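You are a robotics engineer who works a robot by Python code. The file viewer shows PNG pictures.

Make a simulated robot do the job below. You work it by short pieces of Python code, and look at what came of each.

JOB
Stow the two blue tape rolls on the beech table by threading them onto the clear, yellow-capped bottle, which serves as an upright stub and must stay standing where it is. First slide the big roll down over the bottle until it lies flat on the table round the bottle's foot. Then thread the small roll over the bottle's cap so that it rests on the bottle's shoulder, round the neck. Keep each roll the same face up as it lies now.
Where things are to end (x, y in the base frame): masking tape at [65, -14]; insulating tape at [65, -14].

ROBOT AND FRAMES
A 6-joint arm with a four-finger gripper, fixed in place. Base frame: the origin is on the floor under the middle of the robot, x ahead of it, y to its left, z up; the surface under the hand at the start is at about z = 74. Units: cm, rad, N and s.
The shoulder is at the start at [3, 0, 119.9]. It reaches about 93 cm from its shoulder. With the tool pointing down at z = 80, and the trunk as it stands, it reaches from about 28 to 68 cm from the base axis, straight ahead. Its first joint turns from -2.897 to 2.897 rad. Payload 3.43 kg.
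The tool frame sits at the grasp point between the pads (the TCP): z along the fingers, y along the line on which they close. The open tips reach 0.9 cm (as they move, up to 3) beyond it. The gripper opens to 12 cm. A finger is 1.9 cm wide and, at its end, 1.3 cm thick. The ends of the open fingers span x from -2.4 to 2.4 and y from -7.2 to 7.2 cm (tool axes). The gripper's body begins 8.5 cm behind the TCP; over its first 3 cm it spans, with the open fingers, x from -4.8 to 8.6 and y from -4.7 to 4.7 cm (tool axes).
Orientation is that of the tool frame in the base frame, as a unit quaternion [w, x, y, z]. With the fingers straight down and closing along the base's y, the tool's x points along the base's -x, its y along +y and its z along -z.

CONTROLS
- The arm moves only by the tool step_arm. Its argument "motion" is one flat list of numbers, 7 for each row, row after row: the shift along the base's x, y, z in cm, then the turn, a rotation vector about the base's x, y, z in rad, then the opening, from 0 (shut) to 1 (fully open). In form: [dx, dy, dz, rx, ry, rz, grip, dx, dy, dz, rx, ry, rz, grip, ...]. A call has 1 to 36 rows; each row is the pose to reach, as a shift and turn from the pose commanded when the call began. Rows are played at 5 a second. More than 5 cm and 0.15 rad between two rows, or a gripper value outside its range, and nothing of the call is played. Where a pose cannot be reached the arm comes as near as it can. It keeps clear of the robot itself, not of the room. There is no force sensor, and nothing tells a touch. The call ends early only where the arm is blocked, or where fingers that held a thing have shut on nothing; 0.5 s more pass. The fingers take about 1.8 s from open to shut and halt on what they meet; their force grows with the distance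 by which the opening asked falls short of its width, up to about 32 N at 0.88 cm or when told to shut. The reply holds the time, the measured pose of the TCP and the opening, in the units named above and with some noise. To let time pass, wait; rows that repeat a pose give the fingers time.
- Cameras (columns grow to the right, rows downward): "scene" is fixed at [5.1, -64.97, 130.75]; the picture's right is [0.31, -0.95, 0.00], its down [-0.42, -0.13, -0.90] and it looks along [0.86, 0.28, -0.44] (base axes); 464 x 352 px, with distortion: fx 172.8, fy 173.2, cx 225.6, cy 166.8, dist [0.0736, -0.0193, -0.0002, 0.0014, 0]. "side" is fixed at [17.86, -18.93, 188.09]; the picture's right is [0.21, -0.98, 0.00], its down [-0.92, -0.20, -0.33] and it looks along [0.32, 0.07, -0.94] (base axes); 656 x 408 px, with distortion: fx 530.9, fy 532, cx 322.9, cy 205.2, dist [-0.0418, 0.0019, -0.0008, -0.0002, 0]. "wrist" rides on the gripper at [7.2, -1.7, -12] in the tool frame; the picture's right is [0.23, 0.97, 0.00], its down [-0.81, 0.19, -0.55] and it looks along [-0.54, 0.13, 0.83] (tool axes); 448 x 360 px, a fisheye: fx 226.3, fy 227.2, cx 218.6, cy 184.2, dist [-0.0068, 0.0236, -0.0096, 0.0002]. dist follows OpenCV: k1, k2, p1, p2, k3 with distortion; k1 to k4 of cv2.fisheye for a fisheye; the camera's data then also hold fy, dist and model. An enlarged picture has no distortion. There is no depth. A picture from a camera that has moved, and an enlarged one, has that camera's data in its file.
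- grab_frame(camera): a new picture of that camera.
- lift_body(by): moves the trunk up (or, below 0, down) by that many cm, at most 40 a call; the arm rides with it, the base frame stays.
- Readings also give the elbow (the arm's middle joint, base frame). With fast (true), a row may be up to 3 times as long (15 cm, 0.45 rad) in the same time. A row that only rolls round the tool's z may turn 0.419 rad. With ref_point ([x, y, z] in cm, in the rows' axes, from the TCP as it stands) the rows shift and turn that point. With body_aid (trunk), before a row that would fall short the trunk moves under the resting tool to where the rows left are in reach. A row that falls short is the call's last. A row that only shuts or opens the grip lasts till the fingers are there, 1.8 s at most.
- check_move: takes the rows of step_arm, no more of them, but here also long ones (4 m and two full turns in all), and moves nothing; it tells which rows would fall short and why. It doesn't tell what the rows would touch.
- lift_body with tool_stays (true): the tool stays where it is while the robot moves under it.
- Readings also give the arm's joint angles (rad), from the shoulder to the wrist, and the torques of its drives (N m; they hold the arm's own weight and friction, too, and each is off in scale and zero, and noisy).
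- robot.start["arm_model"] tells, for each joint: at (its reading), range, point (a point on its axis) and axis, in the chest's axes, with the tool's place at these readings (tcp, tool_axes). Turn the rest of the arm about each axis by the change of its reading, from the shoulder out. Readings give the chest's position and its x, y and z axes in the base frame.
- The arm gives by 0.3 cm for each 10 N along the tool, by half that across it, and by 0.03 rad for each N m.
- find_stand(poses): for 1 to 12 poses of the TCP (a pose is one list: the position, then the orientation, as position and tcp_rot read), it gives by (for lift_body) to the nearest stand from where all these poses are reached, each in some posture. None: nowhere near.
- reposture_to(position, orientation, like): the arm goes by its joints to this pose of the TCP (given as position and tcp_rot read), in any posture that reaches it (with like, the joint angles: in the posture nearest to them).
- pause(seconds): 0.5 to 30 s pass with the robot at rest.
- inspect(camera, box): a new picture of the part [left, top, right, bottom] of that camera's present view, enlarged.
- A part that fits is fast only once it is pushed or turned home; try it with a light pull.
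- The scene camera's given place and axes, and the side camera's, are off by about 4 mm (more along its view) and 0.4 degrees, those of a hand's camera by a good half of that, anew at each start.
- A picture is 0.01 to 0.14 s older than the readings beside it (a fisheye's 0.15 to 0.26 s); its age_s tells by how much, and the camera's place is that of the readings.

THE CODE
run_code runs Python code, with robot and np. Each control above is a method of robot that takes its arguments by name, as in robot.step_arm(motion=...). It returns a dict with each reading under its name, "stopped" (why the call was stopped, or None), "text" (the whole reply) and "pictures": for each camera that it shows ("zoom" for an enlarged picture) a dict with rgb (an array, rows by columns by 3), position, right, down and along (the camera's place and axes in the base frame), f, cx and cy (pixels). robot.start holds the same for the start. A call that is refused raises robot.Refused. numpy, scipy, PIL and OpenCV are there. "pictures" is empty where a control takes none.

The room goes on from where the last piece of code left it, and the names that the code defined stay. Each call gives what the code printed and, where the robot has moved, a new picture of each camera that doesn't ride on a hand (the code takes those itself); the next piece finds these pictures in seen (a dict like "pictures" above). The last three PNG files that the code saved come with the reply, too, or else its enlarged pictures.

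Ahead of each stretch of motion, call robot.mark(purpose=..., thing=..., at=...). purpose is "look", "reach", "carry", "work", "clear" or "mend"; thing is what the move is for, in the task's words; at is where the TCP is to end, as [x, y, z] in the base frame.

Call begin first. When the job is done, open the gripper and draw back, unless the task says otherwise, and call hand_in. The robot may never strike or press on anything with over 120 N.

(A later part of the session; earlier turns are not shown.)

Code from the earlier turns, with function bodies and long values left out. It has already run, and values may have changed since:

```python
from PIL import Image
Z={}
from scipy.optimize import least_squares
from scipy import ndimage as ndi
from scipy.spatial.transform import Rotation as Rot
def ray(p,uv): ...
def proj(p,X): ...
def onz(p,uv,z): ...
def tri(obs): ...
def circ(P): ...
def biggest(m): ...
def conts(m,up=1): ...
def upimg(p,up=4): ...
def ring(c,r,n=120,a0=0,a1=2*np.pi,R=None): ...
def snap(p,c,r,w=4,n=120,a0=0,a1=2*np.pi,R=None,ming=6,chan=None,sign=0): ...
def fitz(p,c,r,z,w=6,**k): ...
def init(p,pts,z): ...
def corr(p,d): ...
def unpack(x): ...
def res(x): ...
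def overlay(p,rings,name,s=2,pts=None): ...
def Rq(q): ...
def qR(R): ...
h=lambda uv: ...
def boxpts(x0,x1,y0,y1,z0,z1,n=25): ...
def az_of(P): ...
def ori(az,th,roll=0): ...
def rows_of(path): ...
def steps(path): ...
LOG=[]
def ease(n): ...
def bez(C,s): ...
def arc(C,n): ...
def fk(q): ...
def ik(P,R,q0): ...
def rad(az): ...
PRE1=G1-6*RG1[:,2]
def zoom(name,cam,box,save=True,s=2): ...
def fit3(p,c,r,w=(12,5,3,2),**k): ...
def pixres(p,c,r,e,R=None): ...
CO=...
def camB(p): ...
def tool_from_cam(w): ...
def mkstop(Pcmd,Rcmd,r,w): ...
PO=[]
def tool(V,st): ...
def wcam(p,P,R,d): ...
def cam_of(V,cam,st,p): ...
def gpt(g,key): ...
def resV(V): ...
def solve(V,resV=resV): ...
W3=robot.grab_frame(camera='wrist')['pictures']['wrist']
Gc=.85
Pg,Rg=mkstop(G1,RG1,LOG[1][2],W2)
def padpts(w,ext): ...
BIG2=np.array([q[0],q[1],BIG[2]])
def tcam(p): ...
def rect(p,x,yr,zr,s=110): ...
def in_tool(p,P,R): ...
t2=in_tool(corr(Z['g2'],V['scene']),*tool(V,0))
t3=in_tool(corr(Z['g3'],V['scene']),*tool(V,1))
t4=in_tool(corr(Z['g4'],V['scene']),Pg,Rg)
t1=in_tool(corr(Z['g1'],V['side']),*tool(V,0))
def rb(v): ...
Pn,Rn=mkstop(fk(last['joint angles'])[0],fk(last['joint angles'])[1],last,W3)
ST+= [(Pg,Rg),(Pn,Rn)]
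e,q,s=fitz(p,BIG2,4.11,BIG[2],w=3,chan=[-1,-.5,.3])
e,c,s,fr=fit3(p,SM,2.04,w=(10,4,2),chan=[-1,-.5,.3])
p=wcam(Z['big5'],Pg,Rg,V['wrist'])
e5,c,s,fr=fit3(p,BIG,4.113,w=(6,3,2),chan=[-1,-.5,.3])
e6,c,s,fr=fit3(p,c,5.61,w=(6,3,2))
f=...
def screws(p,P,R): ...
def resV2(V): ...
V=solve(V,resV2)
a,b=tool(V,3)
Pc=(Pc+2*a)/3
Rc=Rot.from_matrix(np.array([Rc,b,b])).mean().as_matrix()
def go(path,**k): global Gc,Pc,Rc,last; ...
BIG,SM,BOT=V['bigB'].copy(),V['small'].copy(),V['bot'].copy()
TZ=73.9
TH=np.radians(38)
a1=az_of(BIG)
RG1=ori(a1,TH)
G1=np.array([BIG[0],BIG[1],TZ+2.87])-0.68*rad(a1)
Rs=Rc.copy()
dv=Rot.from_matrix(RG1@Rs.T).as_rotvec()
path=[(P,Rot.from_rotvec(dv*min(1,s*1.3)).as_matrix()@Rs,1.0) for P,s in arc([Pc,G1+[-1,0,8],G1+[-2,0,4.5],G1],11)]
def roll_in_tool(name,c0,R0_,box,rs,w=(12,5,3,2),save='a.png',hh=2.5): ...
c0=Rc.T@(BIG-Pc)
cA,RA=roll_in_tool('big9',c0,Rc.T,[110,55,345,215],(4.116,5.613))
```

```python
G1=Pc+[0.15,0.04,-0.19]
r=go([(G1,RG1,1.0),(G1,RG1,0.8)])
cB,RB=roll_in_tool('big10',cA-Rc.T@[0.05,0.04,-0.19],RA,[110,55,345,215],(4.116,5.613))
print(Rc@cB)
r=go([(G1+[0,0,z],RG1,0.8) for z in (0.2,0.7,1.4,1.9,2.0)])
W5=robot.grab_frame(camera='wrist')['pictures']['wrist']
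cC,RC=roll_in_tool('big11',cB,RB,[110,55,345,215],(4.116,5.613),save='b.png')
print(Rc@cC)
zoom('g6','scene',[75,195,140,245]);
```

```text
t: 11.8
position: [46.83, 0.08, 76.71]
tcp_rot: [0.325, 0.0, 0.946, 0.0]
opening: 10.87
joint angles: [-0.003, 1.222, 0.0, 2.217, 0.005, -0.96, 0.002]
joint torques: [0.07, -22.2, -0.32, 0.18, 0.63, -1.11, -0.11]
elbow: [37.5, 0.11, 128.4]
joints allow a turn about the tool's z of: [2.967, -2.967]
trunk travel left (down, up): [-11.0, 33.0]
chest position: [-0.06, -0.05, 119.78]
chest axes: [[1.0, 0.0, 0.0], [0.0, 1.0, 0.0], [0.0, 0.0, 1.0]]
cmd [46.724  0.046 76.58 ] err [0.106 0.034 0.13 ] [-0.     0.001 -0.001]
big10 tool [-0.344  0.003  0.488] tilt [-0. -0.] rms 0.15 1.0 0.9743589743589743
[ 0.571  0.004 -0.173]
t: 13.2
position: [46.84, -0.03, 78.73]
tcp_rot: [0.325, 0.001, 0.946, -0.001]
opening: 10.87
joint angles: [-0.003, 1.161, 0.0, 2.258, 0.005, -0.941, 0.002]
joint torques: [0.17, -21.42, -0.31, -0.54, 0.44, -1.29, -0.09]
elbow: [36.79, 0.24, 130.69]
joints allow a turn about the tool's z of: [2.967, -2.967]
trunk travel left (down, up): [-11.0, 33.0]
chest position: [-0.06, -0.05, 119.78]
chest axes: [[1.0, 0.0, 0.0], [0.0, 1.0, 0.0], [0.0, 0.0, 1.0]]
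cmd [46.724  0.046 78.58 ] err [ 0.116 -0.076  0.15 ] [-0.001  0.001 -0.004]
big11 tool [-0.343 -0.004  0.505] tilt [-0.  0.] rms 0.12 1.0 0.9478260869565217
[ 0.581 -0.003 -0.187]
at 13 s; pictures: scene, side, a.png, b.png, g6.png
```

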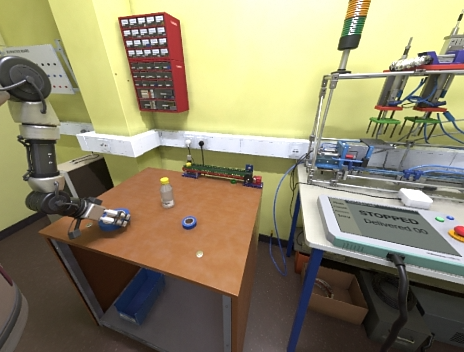

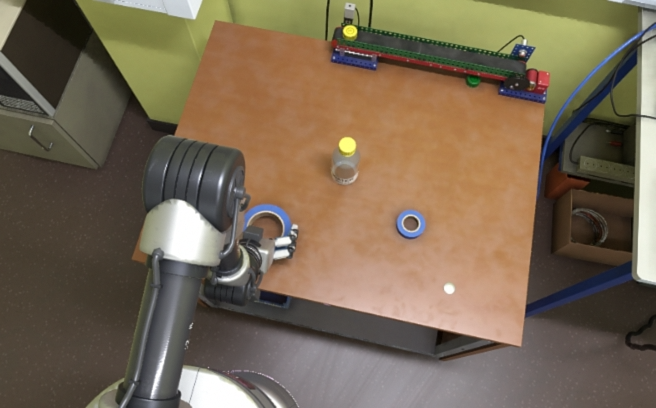

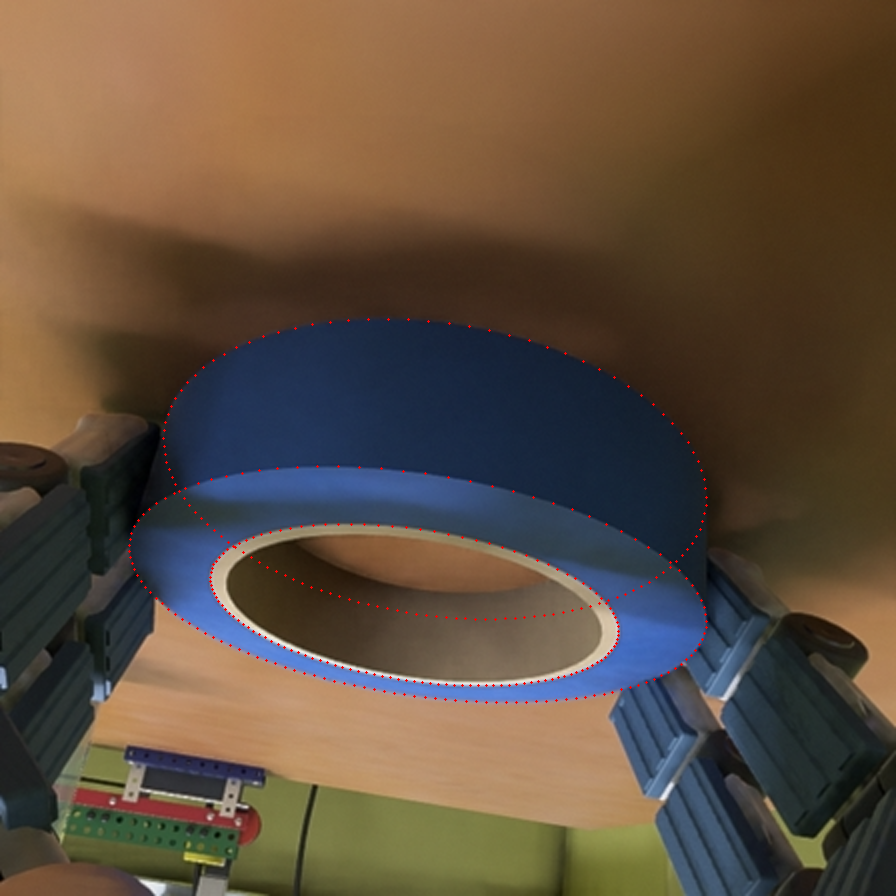

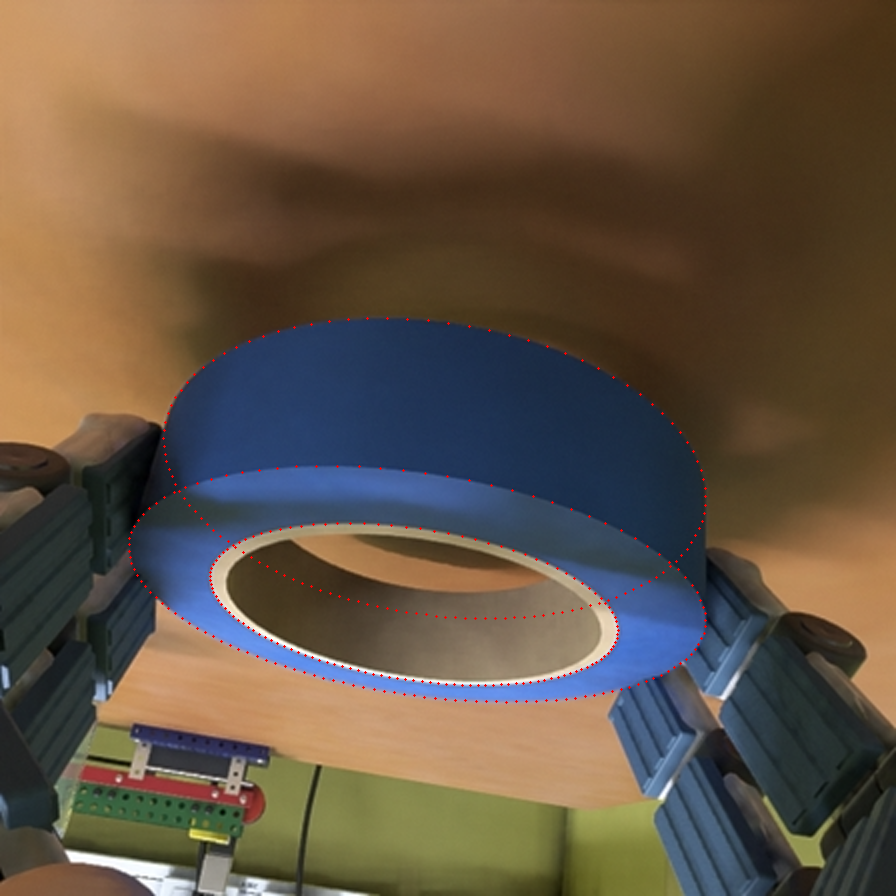

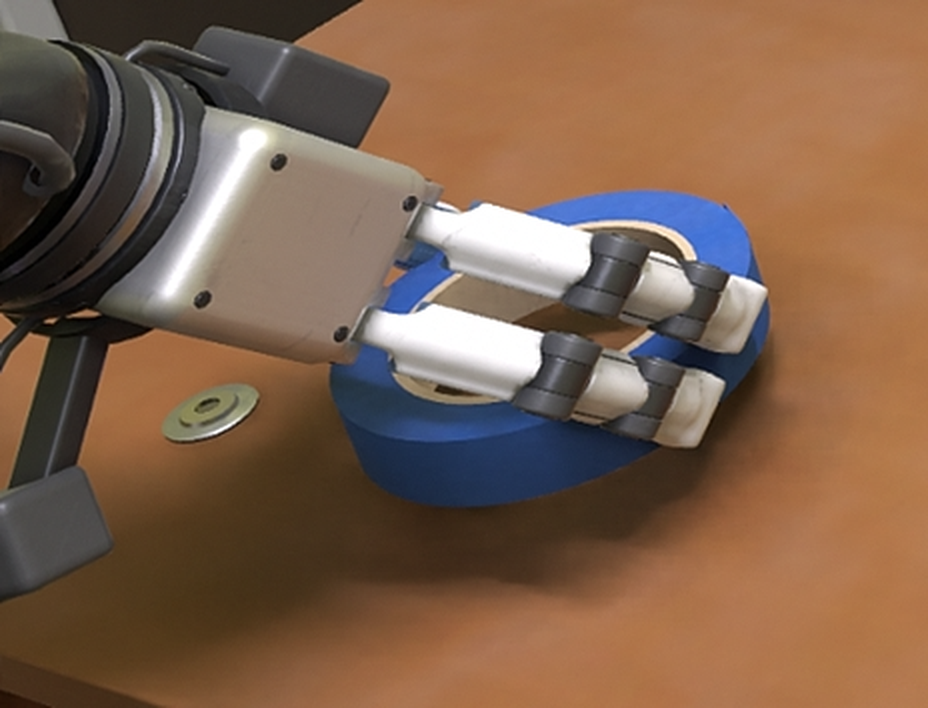

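```python
a2=az_of(BOT);RG2=ori(a2,TH)
G2=np.array([BOT[0],BOT[1],G1[2]])-0.62*rad(a2)
H2=G2+[0,0,BOT[2]-TZ+1.5]
C=[Pc,Pc+[0,0,13],Pc*0.65+G2*0.35+[0,0,21],H2+[-1,.7,4],H2]
path=[(P,ori(az_of(P),TH),0.8) for P,s in arc(C,19)]
robot.mark(purpose='carry',thing='big blue tape roll (masking tape)',at=[float(v) for v in G2])
r=go(path)
W6=robot.grab_frame(camera='wrist')['pictures']['wrist']
if not r['stopped']:
    cD,RD_=roll_in_tool('big12',cC,RC,[110,55,345,215],(4.116,5.613),save=None);print(Rc@cD)
overlay(corr(W6,V['wrist']),[ring(BOT,1.74,40),ring(BOT-[0,0,5.4],3,40)],'w1.png')
zoom('s5','side',[295,95,395,195]);zoom('c5','scene',[130,150,200,215]);
```

```text
t: 17.3
position: [64.9, -13.53, 93.18]
tcp_rot: [0.325, 0.102, 0.94, -0.035]
opening: 10.87
joint angles: [0.216, 0.873, 0.0, 1.778, 0.0, -0.173, -0.002]
joint torques: [0.92, -26.91, -0.3, -6.87, 0.34, -1.35, -0.1]
elbow: [31.87, -6.21, 139.85]
joints allow a turn about the tool's z of: [2.967, -2.967]
trunk travel left (down, up): [-11.0, 33.0]
chest position: [-0.06, -0.05, 119.78]
chest axes: [[1.0, 0.0, 0.0], [0.0, 1.0, 0.0], [0.0, 0.0, 1.0]]
cmd [ 64.916 -13.655  93.174] err [-0.016  0.125  0.006] [-0.    -0.003  0.   ]
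big12 tool [-0.345 -0.004  0.51 ] tilt [ 0.    -0.001] rms 0.11 1.0 0.9658119658119658
[ 0.572 -0.129 -0.189]
at 17 s; pictures: scene, side, w1.png, s5.png, c5.png
```

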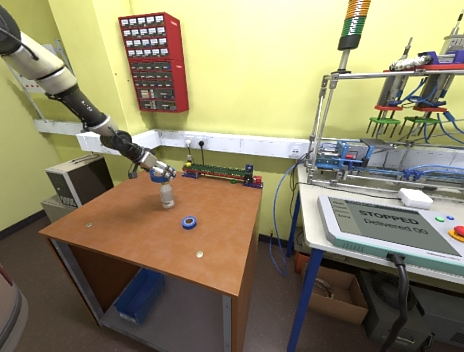

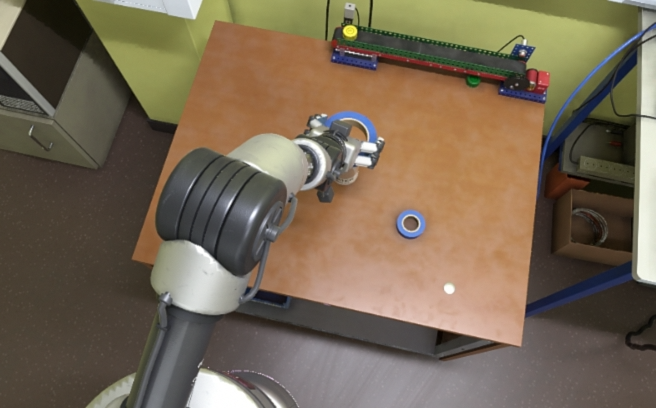

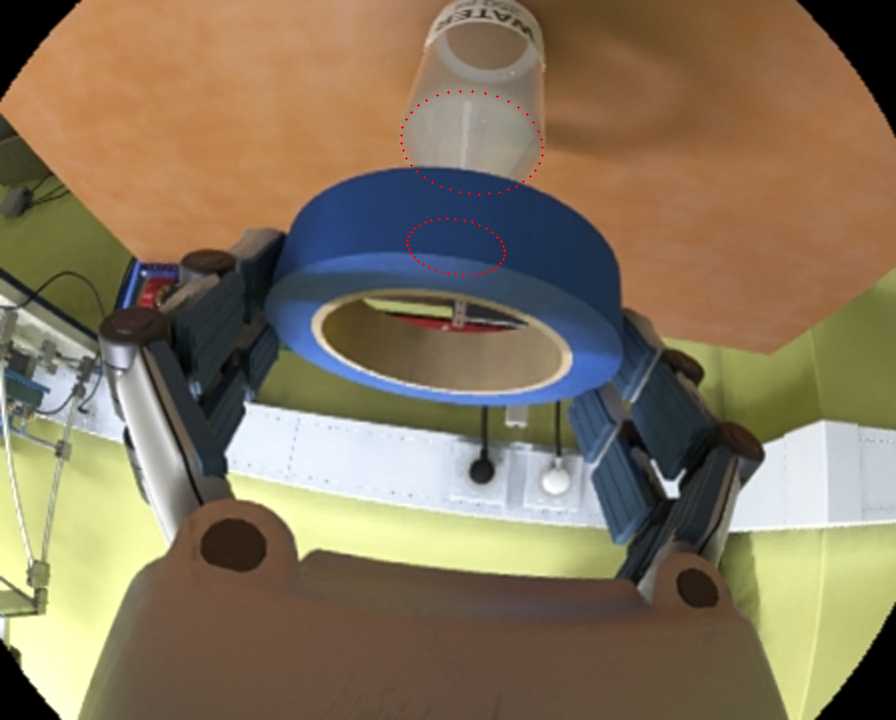

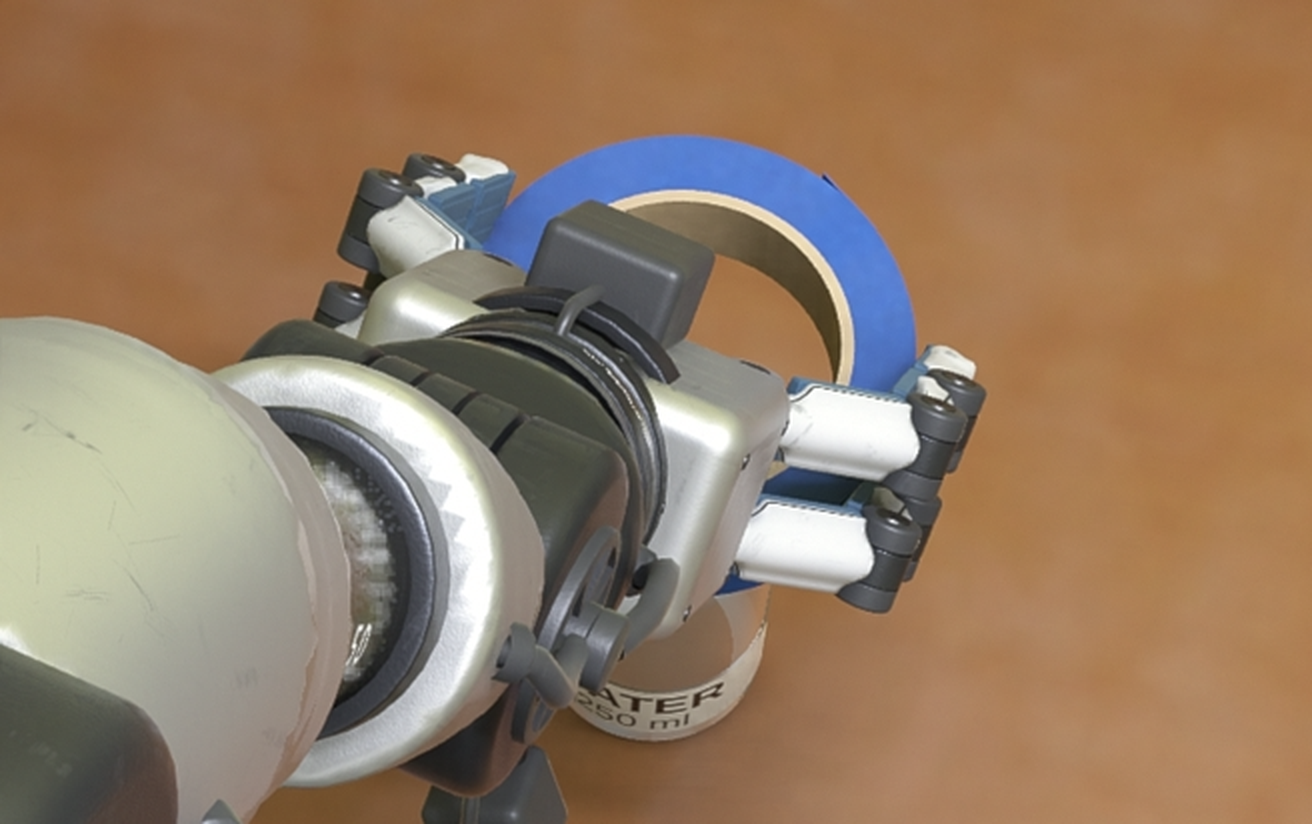

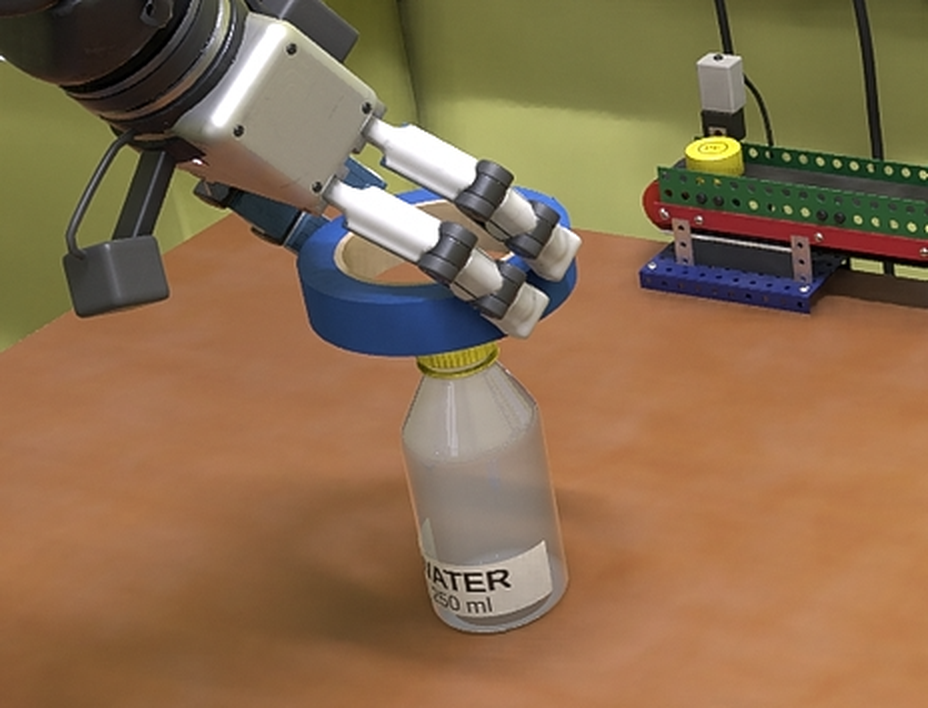

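```python
c=Pc+Rc@cD
ps=corr(Z['s5'],V['side']);pc=corr(Z['c5'],V['scene'])
es=snap(ps,c,4.116,w=5,n=40,a0=-1.1,a1=.4,chan=[-1,-.5,.3])
ec=snap(pc,c-[0,0,2.5],5.613,w=4,n=40,a0=2.5,a1=3.4,chan=[1,0,-1])
f=least_squares(lambda q:np.r_[pixres(ps,q,4.116,es),pixres(pc,q-[0,0,2.5],5.613,ec)],c,loss='soft_l1',f_scale=.3)
print(f.x,c,BOT,f.fun.std())
S6=mkstop(Pc,Rc,last,W6);sc6=screws(Z['c5'],*S6)
if np.linalg.norm(f.x[:2]-BOT[:2])<0.3:
    T=np.array([G2[0],G2[1],84.5])
    r=go([(Pc+(T-Pc)*s,RG2,0.8) for s in ease(9)])
    W7=robot.grab_frame(camera='wrist')['pictures']['wrist'];S7=mkstop(Pc,Rc,last,W7)
    p=wcam(W7,*S7,V['wrist'])
    overlay(p,[ring(BOT,1.74,40),ring(BOT-[0,0,5.4],3,40)],'w1.png')
    u,v=proj(p,BOT-[0,0,1.2])[0]
    zoom('cap7','wrist',[u-42,v-42,u+42,v+42]);zoom('c7','scene',[130,155,200,220]);
```

```text
[ 65.391 -13.828  93.058] [ 65.487 -13.784  92.985] [ 65.521 -13.788  88.994] 0.12586721694220093
screw [1.001 0.2  ] 19
screw [0.986 0.282] 16
screw [1.086 0.459] 18
screw [1.083 0.394] 14
t: 19.4
position: [65.0, -13.66, 84.57]
tcp_rot: [0.325, 0.102, 0.94, -0.035]
opening: 10.87
joint angles: [0.216, 1.082, 0.0, 1.691, 0.002, -0.297, -0.002]
joint torques: [0.95, -28.19, -0.47, -5.98, 0.36, -1.56, -0.07]
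elbow: [35.16, -7.27, 133.37]
joints allow a turn about the tool's z of: [2.967, -2.967]
trunk travel left (down, up): [-11.0, 33.0]
chest position: [-0.05, -0.05, 119.78]
chest axes: [[1.0, 0.0, -0.0001], [0.0, 1.0, 0.0], [0.0001, 0.0, 1.0]]
cmd [ 64.916 -13.655  84.5  ] err [ 0.084 -0.005  0.07 ] [-0.    -0.003  0.   ]
at 19 s; pictures: scene, side, w1.png, cap7.png, c7.png
```

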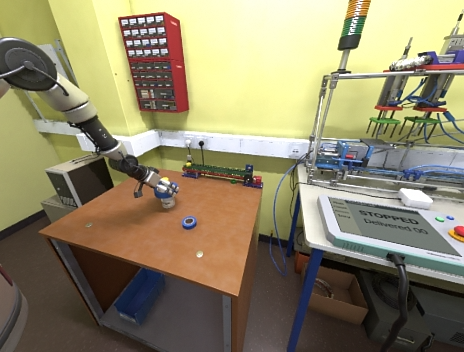

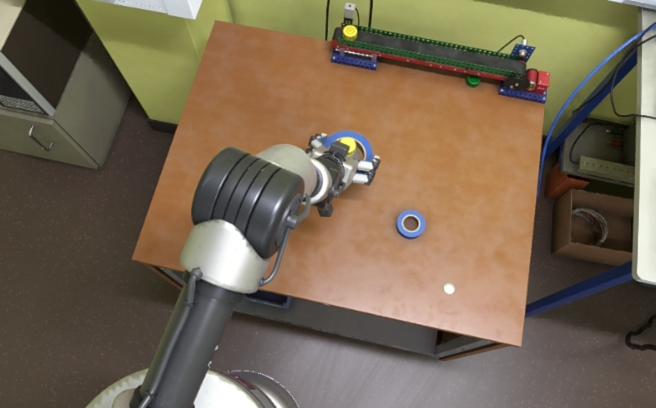

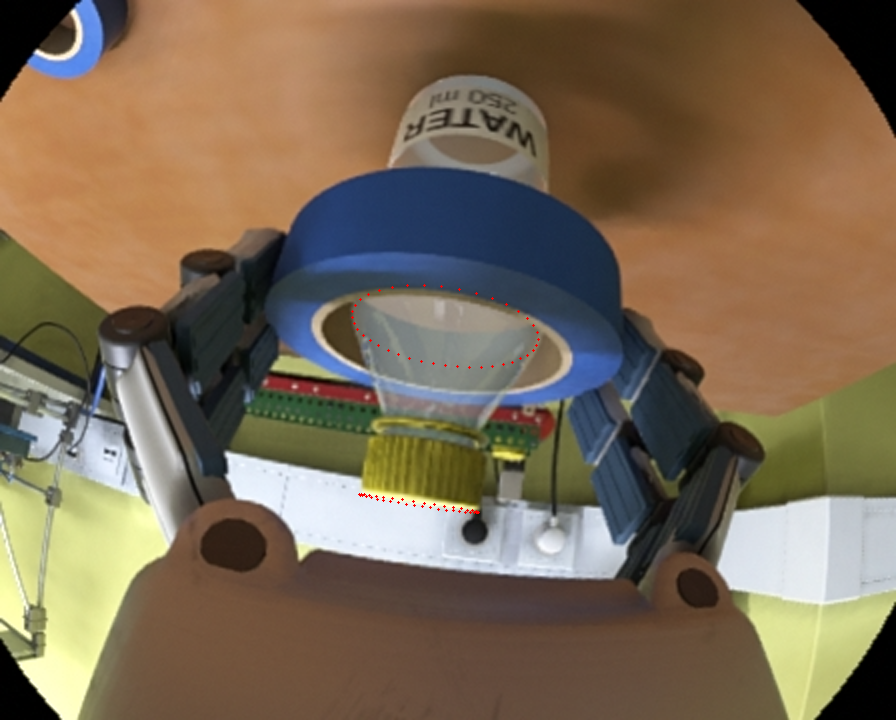

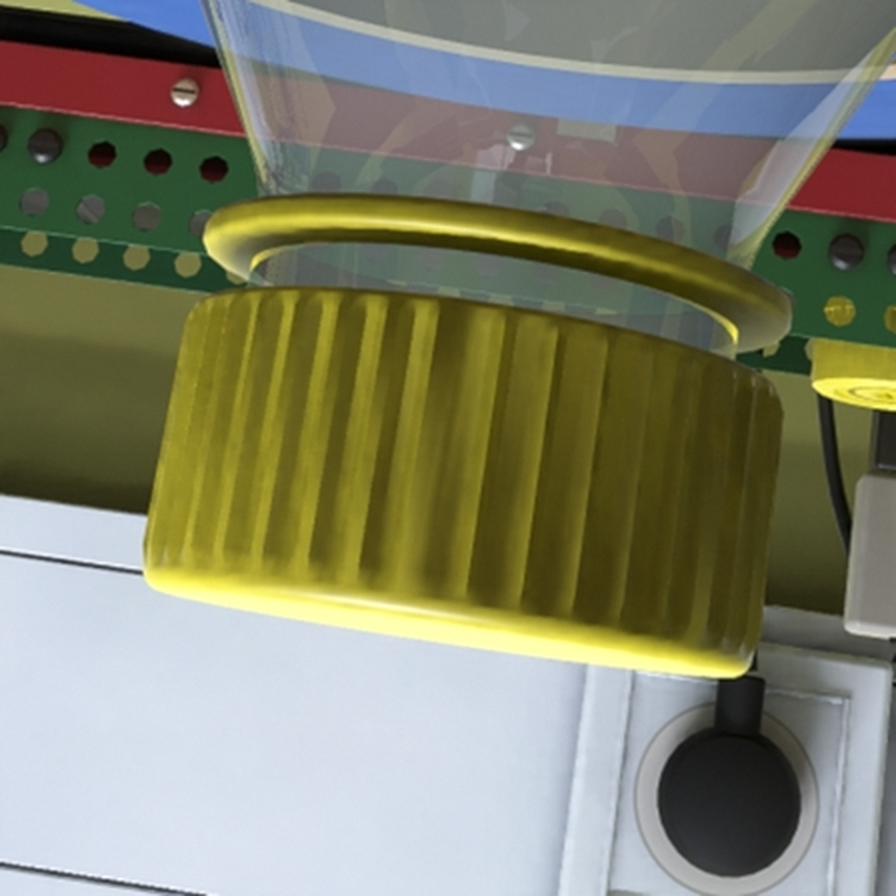

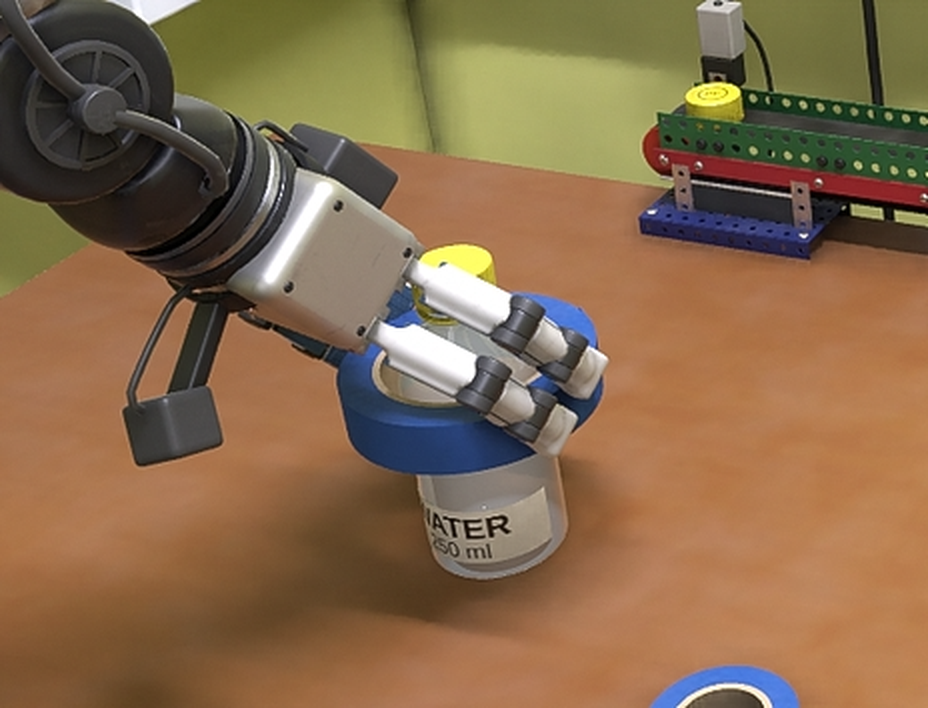

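```python
p=wcam(Z['cap7'],*S7,V['wrist'])
def sil(p,uv,B):
    d=ray(p,h(uv))[0];o=p['position'];n=np.array([-d[1],d[0]])/np.hypot(d[0],d[1]);t=((B[:2]-o[:2])@d[:2])/(d[:2]@d[:2])
    return (o[:2]-B[:2])@n,o[2]+t*d[2]
for a,b in [((143,555),(757,650)),((187,320),(783,420)),((204,235),(791,320)),((262,200),(745,265)),((203,0),(896,58))]:
    (l,z1),(r_,z2)=sil(p,a,BOT),sil(p,b,BOT);print('r',(r_-l)/2,'centre',(r_+l)/2,z1,z2)
print('dist',np.linalg.norm(BOT[:2]-p['position'][:2]))
sc7=screws(Z['c7'],*S7)
X=S7[0]+S7[1]@np.array([-4.8,0,-9.7]);print('plate to axis',np.linalg.norm(X[:2]-BOT[:2]))
```

```text
r 1.751498425483244 centre 0.07527269450639273 88.76369777180008 88.77844051564291
r 1.760940966674843 centre 0.0770236224268167 87.43313747762413 87.49717038979729
r 1.7523188252085644 centre 0.07169258736023953 86.92784457614049 86.91516729551599
r 1.4533111909170344 centre 0.06876540923673746 86.65641977021409 86.61680030925758
r 2.1203841469287092 centre 0.16628171335198827 85.5298256663157 85.27386275596848
dist 13.317002842958168
screw [0.673 0.297] 16
screw [0.807 0.179] 15
screw [0.481 0.47 ] 12
screw [0.894 0.081] 13
plate to axis 2.7733747602020764
at 19 s; pictures: none, as the robot has not moved
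```

```python
T=np.array([G2[0],G2[1],76.6])-0.08*rad(a2)+0.05*rad(a2+np.pi/2)
r=go([(Pc+(T-Pc)*s,RG2,0.8) for s in ease(10)])
W8=robot.grab_frame(camera='wrist')['pictures']['wrist'];S8=mkstop(Pc,Rc,last,W8)
Image.fromarray(W8['rgb']).resize((896,720),Image.LANCZOS).save('w1.png')
c=S8[0]+S8[1]@cD;print(c,'bottom',c[2]-2.5)
pc=corr(zoom('c8','scene',[130,165,200,225],False),V['scene'])
sc8=screws(Z['c8'],*S8)
overlay(pc,[ring([c[0],c[1],TZ],5.613),ring([c[0],c[1],TZ+2.5],5.613),ring(BOT,1.74,40)],'c8.png',s=3)
```

```text
t: 21.7
position: [64.85, -13.56, 76.54]
tcp_rot: [0.325, 0.102, 0.94, -0.036]
opening: 10.87
joint angles: [0.215, 1.285, 0.0, 1.56, 0.003, -0.367, -0.003]
joint torques: [1.62, -28.21, -0.48, -5.42, 0.37, -1.31, -0.07]
elbow: [37.07, -7.43, 126.34]
joints allow a turn about the tool's z of: [2.967, -2.967]
trunk travel left (down, up): [-11.0, 33.0]
chest position: [-0.05, -0.04, 119.78]
chest axes: [[1.0, 0.0, -0.0001], [0.0, 1.0, -0.0001], [0.0001, 0.0001, 1.0]]
cmd [ 64.848 -13.589  76.6  ] err [ 0.002  0.029 -0.06 ] [-0.002 -0.002 -0.001]
[ 65.426 -13.714  76.425] bottom 73.92507366536356
screw [ 0.461 -0.129] 16
screw [0.311 0.092] 13
screw [ 0.584 -0.232] 16
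screw [0.461 0.114] 14
at 22 s; pictures: scene, side, w1.png, c8.png
```

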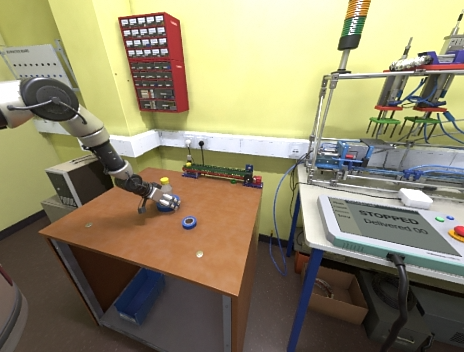

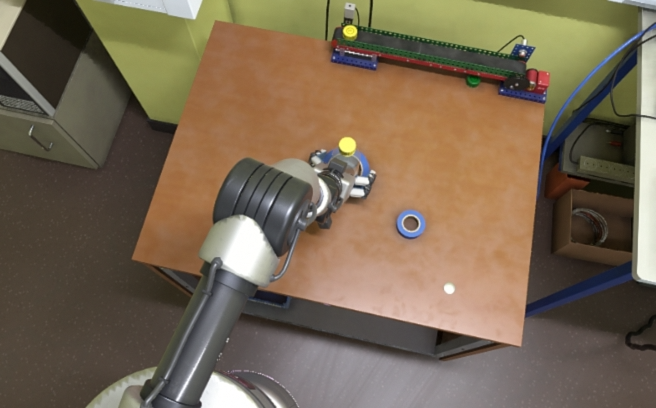

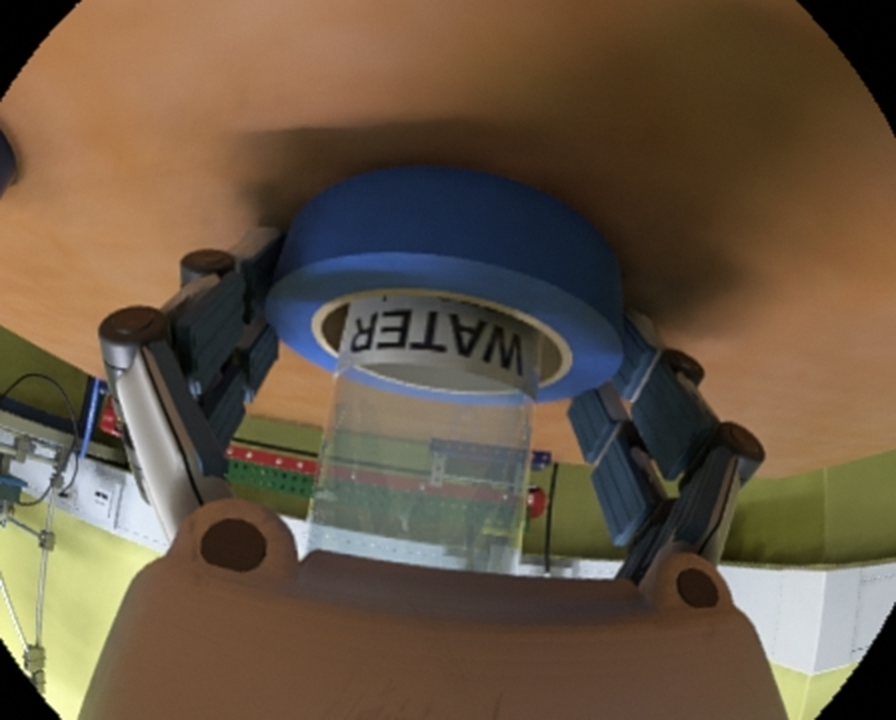

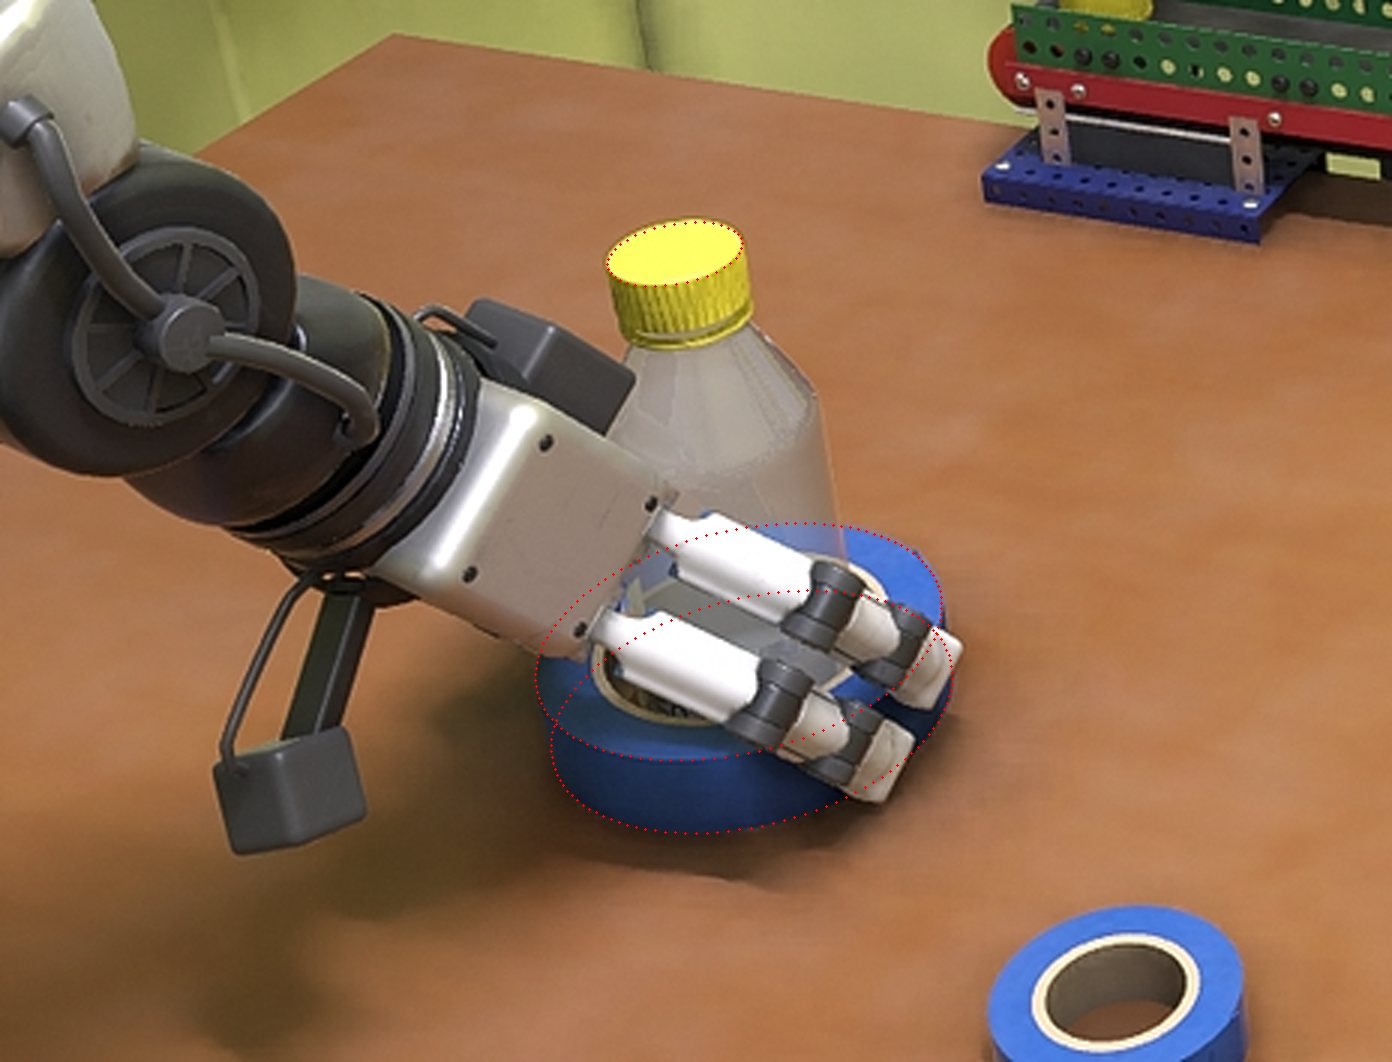

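```python
def handpts(g):
    w=6*g;yk=w+1.2;ext=np.sqrt(5.28**2-(yk-3.05)**2)-3.27+0.05
    L=[boxpts(-2.5,2.5,-4.4,4.4,-15,-8.5,10),boxpts(-4.8,-2.5,-1.6,1.6,-13.2,-9.6,6),boxpts(6,10,-3.7,0,-15,-11,5)]
    for sy in(-1,1):
        L.append(boxpts(-2.4,2.4,sy*w,sy*(w+1.3),-2+ext,.95+ext,8));L.append(boxpts(-2.5,2.5,sy*w,sy*(w+2.1),-6.6+ext,-1.5+ext,8))
    return np.vstack(L)
def clear(P,R,g):
    X=handpts(g)@R.T+P;out=[]
    d=np.linalg.norm(X[:,:2]-BOT[:2],axis=1);v=X[:,2]-TZ
    vs=np.linspace(0,15.1,60);out.append(np.min(np.hypot(np.maximum(d[:,None]-rb(vs),0),v[:,None]-vs)))
    out.append(np.min(np.maximum(d-5.61,v-2.5)))
    d=np.linalg.norm(X[:,:2]-SM[:2],axis=1);out.append(np.min(np.maximum(d-3.11,v-1.9)));out.append(v.min())
    return np.array(out)
B1=Pc-10.5*RG2[:,2]
pathc=[(Pc.copy(),RG2,1.0)]+[(Pc+(B1-Pc)*s,RG2,1.0) for s in ease(7)]
PRE3=np.array([SM[0],SM[1],TZ+6.0])
pathr=[]
for P,s in arc([B1,B1+[-4,-5,2],PRE3+[-1,3,6],PRE3],13):
    az=az_of(P);pathr.append((P,ori(az,TH*(1-min(1,s*1.1)),a2-az),1-0.36*min(1,s*1.3)))
q=np.array(last['joint angles'])
for P,R,g in pathc+pathr:
    q=ik(P,R,q);print(P,round(g,2),q,clear(P,R,g))
print(steps(pathc+pathr))
print(robot.check_move(motion=rows_of(pathc+pathr+[(np.array([BOT[0],BOT[1],96]),ori(a2,0),.5)]))['text'])
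```

```text
[ 64.848 -13.589  76.6  ] 1.0 [ 0.215  1.284 -0.     1.559  0.002 -0.365 -0.001] [1.045 0.343 7.377 0.439]
[ 64.499 -13.512  77.058] 1.0 [ 0.215  1.267  0.     1.584  0.002 -0.373 -0.001] [1.402 0.343 7.377 0.897]
[ 63.597 -13.314  78.24 ] 1.0 [ 0.215  1.226 -0.     1.645  0.002 -0.393 -0.001] [2.318 0.727 7.378 2.079]
[ 62.363 -13.043  79.857] 1.0 [ 0.215  1.171  0.     1.725  0.002 -0.417 -0.001] [2.996 1.618 7.377 3.695]
[ 61.019 -12.748  81.618] 1.0 [ 0.215  1.111  0.     1.807  0.002 -0.439 -0.   ] [3.315 2.956 7.379 5.456]
[ 59.786 -12.477  83.234] 1.0 [ 0.215  1.056  0.     1.879  0.002 -0.457 -0.   ] [3.865 4.573 7.72  7.073]
[ 58.884 -12.279  84.416] 1.0 [ 0.215  1.016 -0.     1.929  0.002 -0.467 -0.   ] [4.6   5.755 8.185 8.255]
[ 58.534 -12.203  84.874] 1.0 [ 0.215  1.001 -0.     1.948  0.002 -0.471 -0.   ] [4.965 6.213 8.256 8.713]
[ 58.326 -12.474  84.978] 0.99 [ 0.221  0.994 -0.     1.949 -0.    -0.452 -0.004] [4.84  6.265 8.093 8.765]
[ 57.793 -13.276  85.235] 0.97 [ 0.237  0.976 -0.     1.946 -0.    -0.397 -0.02 ] [4.282 6.376 7.541 8.876]
[ 57.113 -14.599  85.535] 0.94 [ 0.263  0.956  0.     1.931 -0.    -0.31  -0.046] [3.504 6.476 7.4   8.976]
[ 56.455 -16.392  85.759] 0.89 [ 0.297  0.943  0.     1.895 -0.    -0.194 -0.08 ] [2.85  6.494 7.555 8.994]
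[ 55.931 -18.543  85.807] 0.85 [ 0.336  0.943  0.     1.832 -0.001 -0.055 -0.118] [2.584 6.374 7.535 8.874]
[ 55.593 -20.898  85.612] 0.79 [ 0.377  0.962  0.     1.74   0.001  0.099 -0.162] [3.06  6.082 7.261 8.582]
[ 55.445 -23.292  85.133] 0.74 [ 0.417  1.003  0.     1.622  0.     0.26  -0.201] [4.584 5.589 6.703 8.089]
[ 55.463 -25.552  84.363] 0.69 [ 0.452  1.064  0.     1.482  0.     0.421 -0.236] [5.921 5.341 5.865 7.378]
[ 55.601 -27.507  83.337] 0.64 [ 0.481  1.14   0.     1.327  0.     0.576 -0.265] [7.486 5.621 4.603 6.469]
[ 55.802 -29.017  82.164] 0.64 [ 0.501  1.224  0.     1.167  0.     0.718 -0.285] [8.633 6.023 3.63  5.523]
[ 56.001 -30.017  81.04 ] 0.64 [ 0.514  1.291  0.     1.054  0.     0.797 -0.298] [9.406 6.796 2.62  4.52 ]
[ 56.143 -30.553  80.213] 0.64 [ 0.521  1.322  0.     1.012  0.     0.808 -0.305] [9.818 7.208 1.792 3.692]
[ 56.196 -30.718  79.9  ] 0.64 [ 0.523  1.334  0.     0.997  0.     0.811 -0.307] [9.944 7.334 1.479 3.379]
(array([0.   , 0.582, 1.5  , 2.051, 2.235, 2.051, 1.5  , 0.582, 0.358, 0.996, 1.518, 1.924, 2.214, 2.388, 2.446, 2.387, 2.213, 1.922, 1.517, 0.996,
       0.358]), array([0.   , 0.   , 0.   , 0.   , 0.   , 0.   , 0.   , 0.   , 0.013, 0.036, 0.054, 0.068, 0.078, 0.083, 0.085, 0.082, 0.076, 0.066, 0.032, 0.   ,
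       0.   ]))
every row is in reach
at 22 s; pictures: scene, side
```

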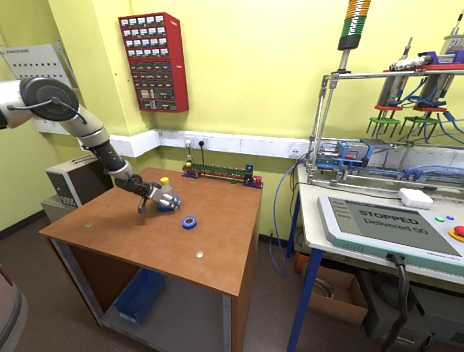

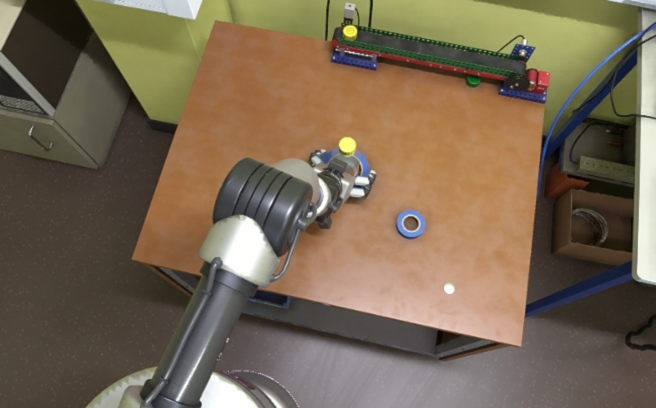

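```python
pathr=[]
for P,s in arc([B1,B1+[-5.5,-5,2.5],PRE3+[-1.5,2.5,6],PRE3],13):
    az=az_of(P);pathr.append((P,ori(az,TH*(1-min(1,s*1.1)),a2-az),1-0.36*min(1,s*1.3)))
print(np.min([clear(*x) for x in pathr],axis=0))
robot.mark(purpose='clear',thing='big blue tape roll (masking tape)',at=[float(v) for v in B1])
r=go(pathc)
if not r['stopped']:
    robot.mark(purpose='reach',thing='small blue tape roll (insulating tape)',at=[float(SM[0]),float(SM[1]),TZ+3.2])
    r=go(pathr)
    W9=robot.grab_frame(camera='wrist')['pictures']['wrist'];S9=mkstop(Pc,Rc,last,W9)
    c0=Rc.T@(SM-Pc);u,v=proj(tcam(W9),c0)[0]
    cS,RS=roll_in_tool('small9',c0,Rc.T,[u-55,v-55,u+55,v+55],(2.044,3.112),hh=1.89)
    print('offset',Rc@(cS-c0))
    Image.fromarray(W9['rgb']).resize((896,720),Image.LANCZOS).save('w1.png')
    zoom('s9','side',[305,125,385,205]);
```

```text
[3.344 5.535 1.479 3.379]
t: 24.2
position: [58.52, -12.24, 84.97]
tcp_rot: [0.325, 0.102, 0.94, -0.036]
opening: 12.0
joint angles: [0.215, 1.0, 0.0, 1.951, 0.002, -0.475, -0.002]
joint torques: [0.89, -24.76, -0.47, -4.41, 0.34, -1.12, -0.1]
elbow: [34.36, -6.82, 135.99]
joints allow a turn about the tool's z of: [2.967, -2.967]
trunk travel left (down, up): [-11.0, 33.0]
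chest position: [-0.07, -0.05, 119.78]
chest axes: [[1.0, 0.0, 0.0001], [0.0, 1.0, 0.0], [-0.0001, 0.0, 1.0]]
cmd [ 58.534 -12.203  84.874] err [-0.014 -0.037  0.096] [-0.002 -0.002 -0.001]
t: 27.2
position: [56.28, -30.69, 79.9]
tcp_rot: [-0.001, 0.11, 0.994, -0.001]
opening: 7.65
joint angles: [0.522, 1.335, 0.0, 0.991, -0.002, 0.813, -0.3]
joint torques: [-0.04, -30.82, -0.46, -7.05, 0.37, 0.33, -0.08]
elbow: [33.42, -17.73, 124.46]
joints allow a turn about the tool's z of: [3.316, -2.618]
trunk travel left (down, up): [-11.0, 33.0]
chest position: [-0.06, -0.05, 119.78]
chest axes: [[1.0, 0.0, 0.0], [0.0, 1.0, 0.0], [0.0, 0.0, 1.0]]
cmd [ 56.196 -30.718  79.9  ] err [0.084 0.028 0.   ] [-0.002  0.002 -0.004]
small9 tool [0.006 0.086 4.2  ] tilt [0.002 0.004] rms 0.1 1.0 0.925
offset [ 0.013  0.085 -0.079]
at 27 s; pictures: scene, side, a.png, w1.png, s9.png
```

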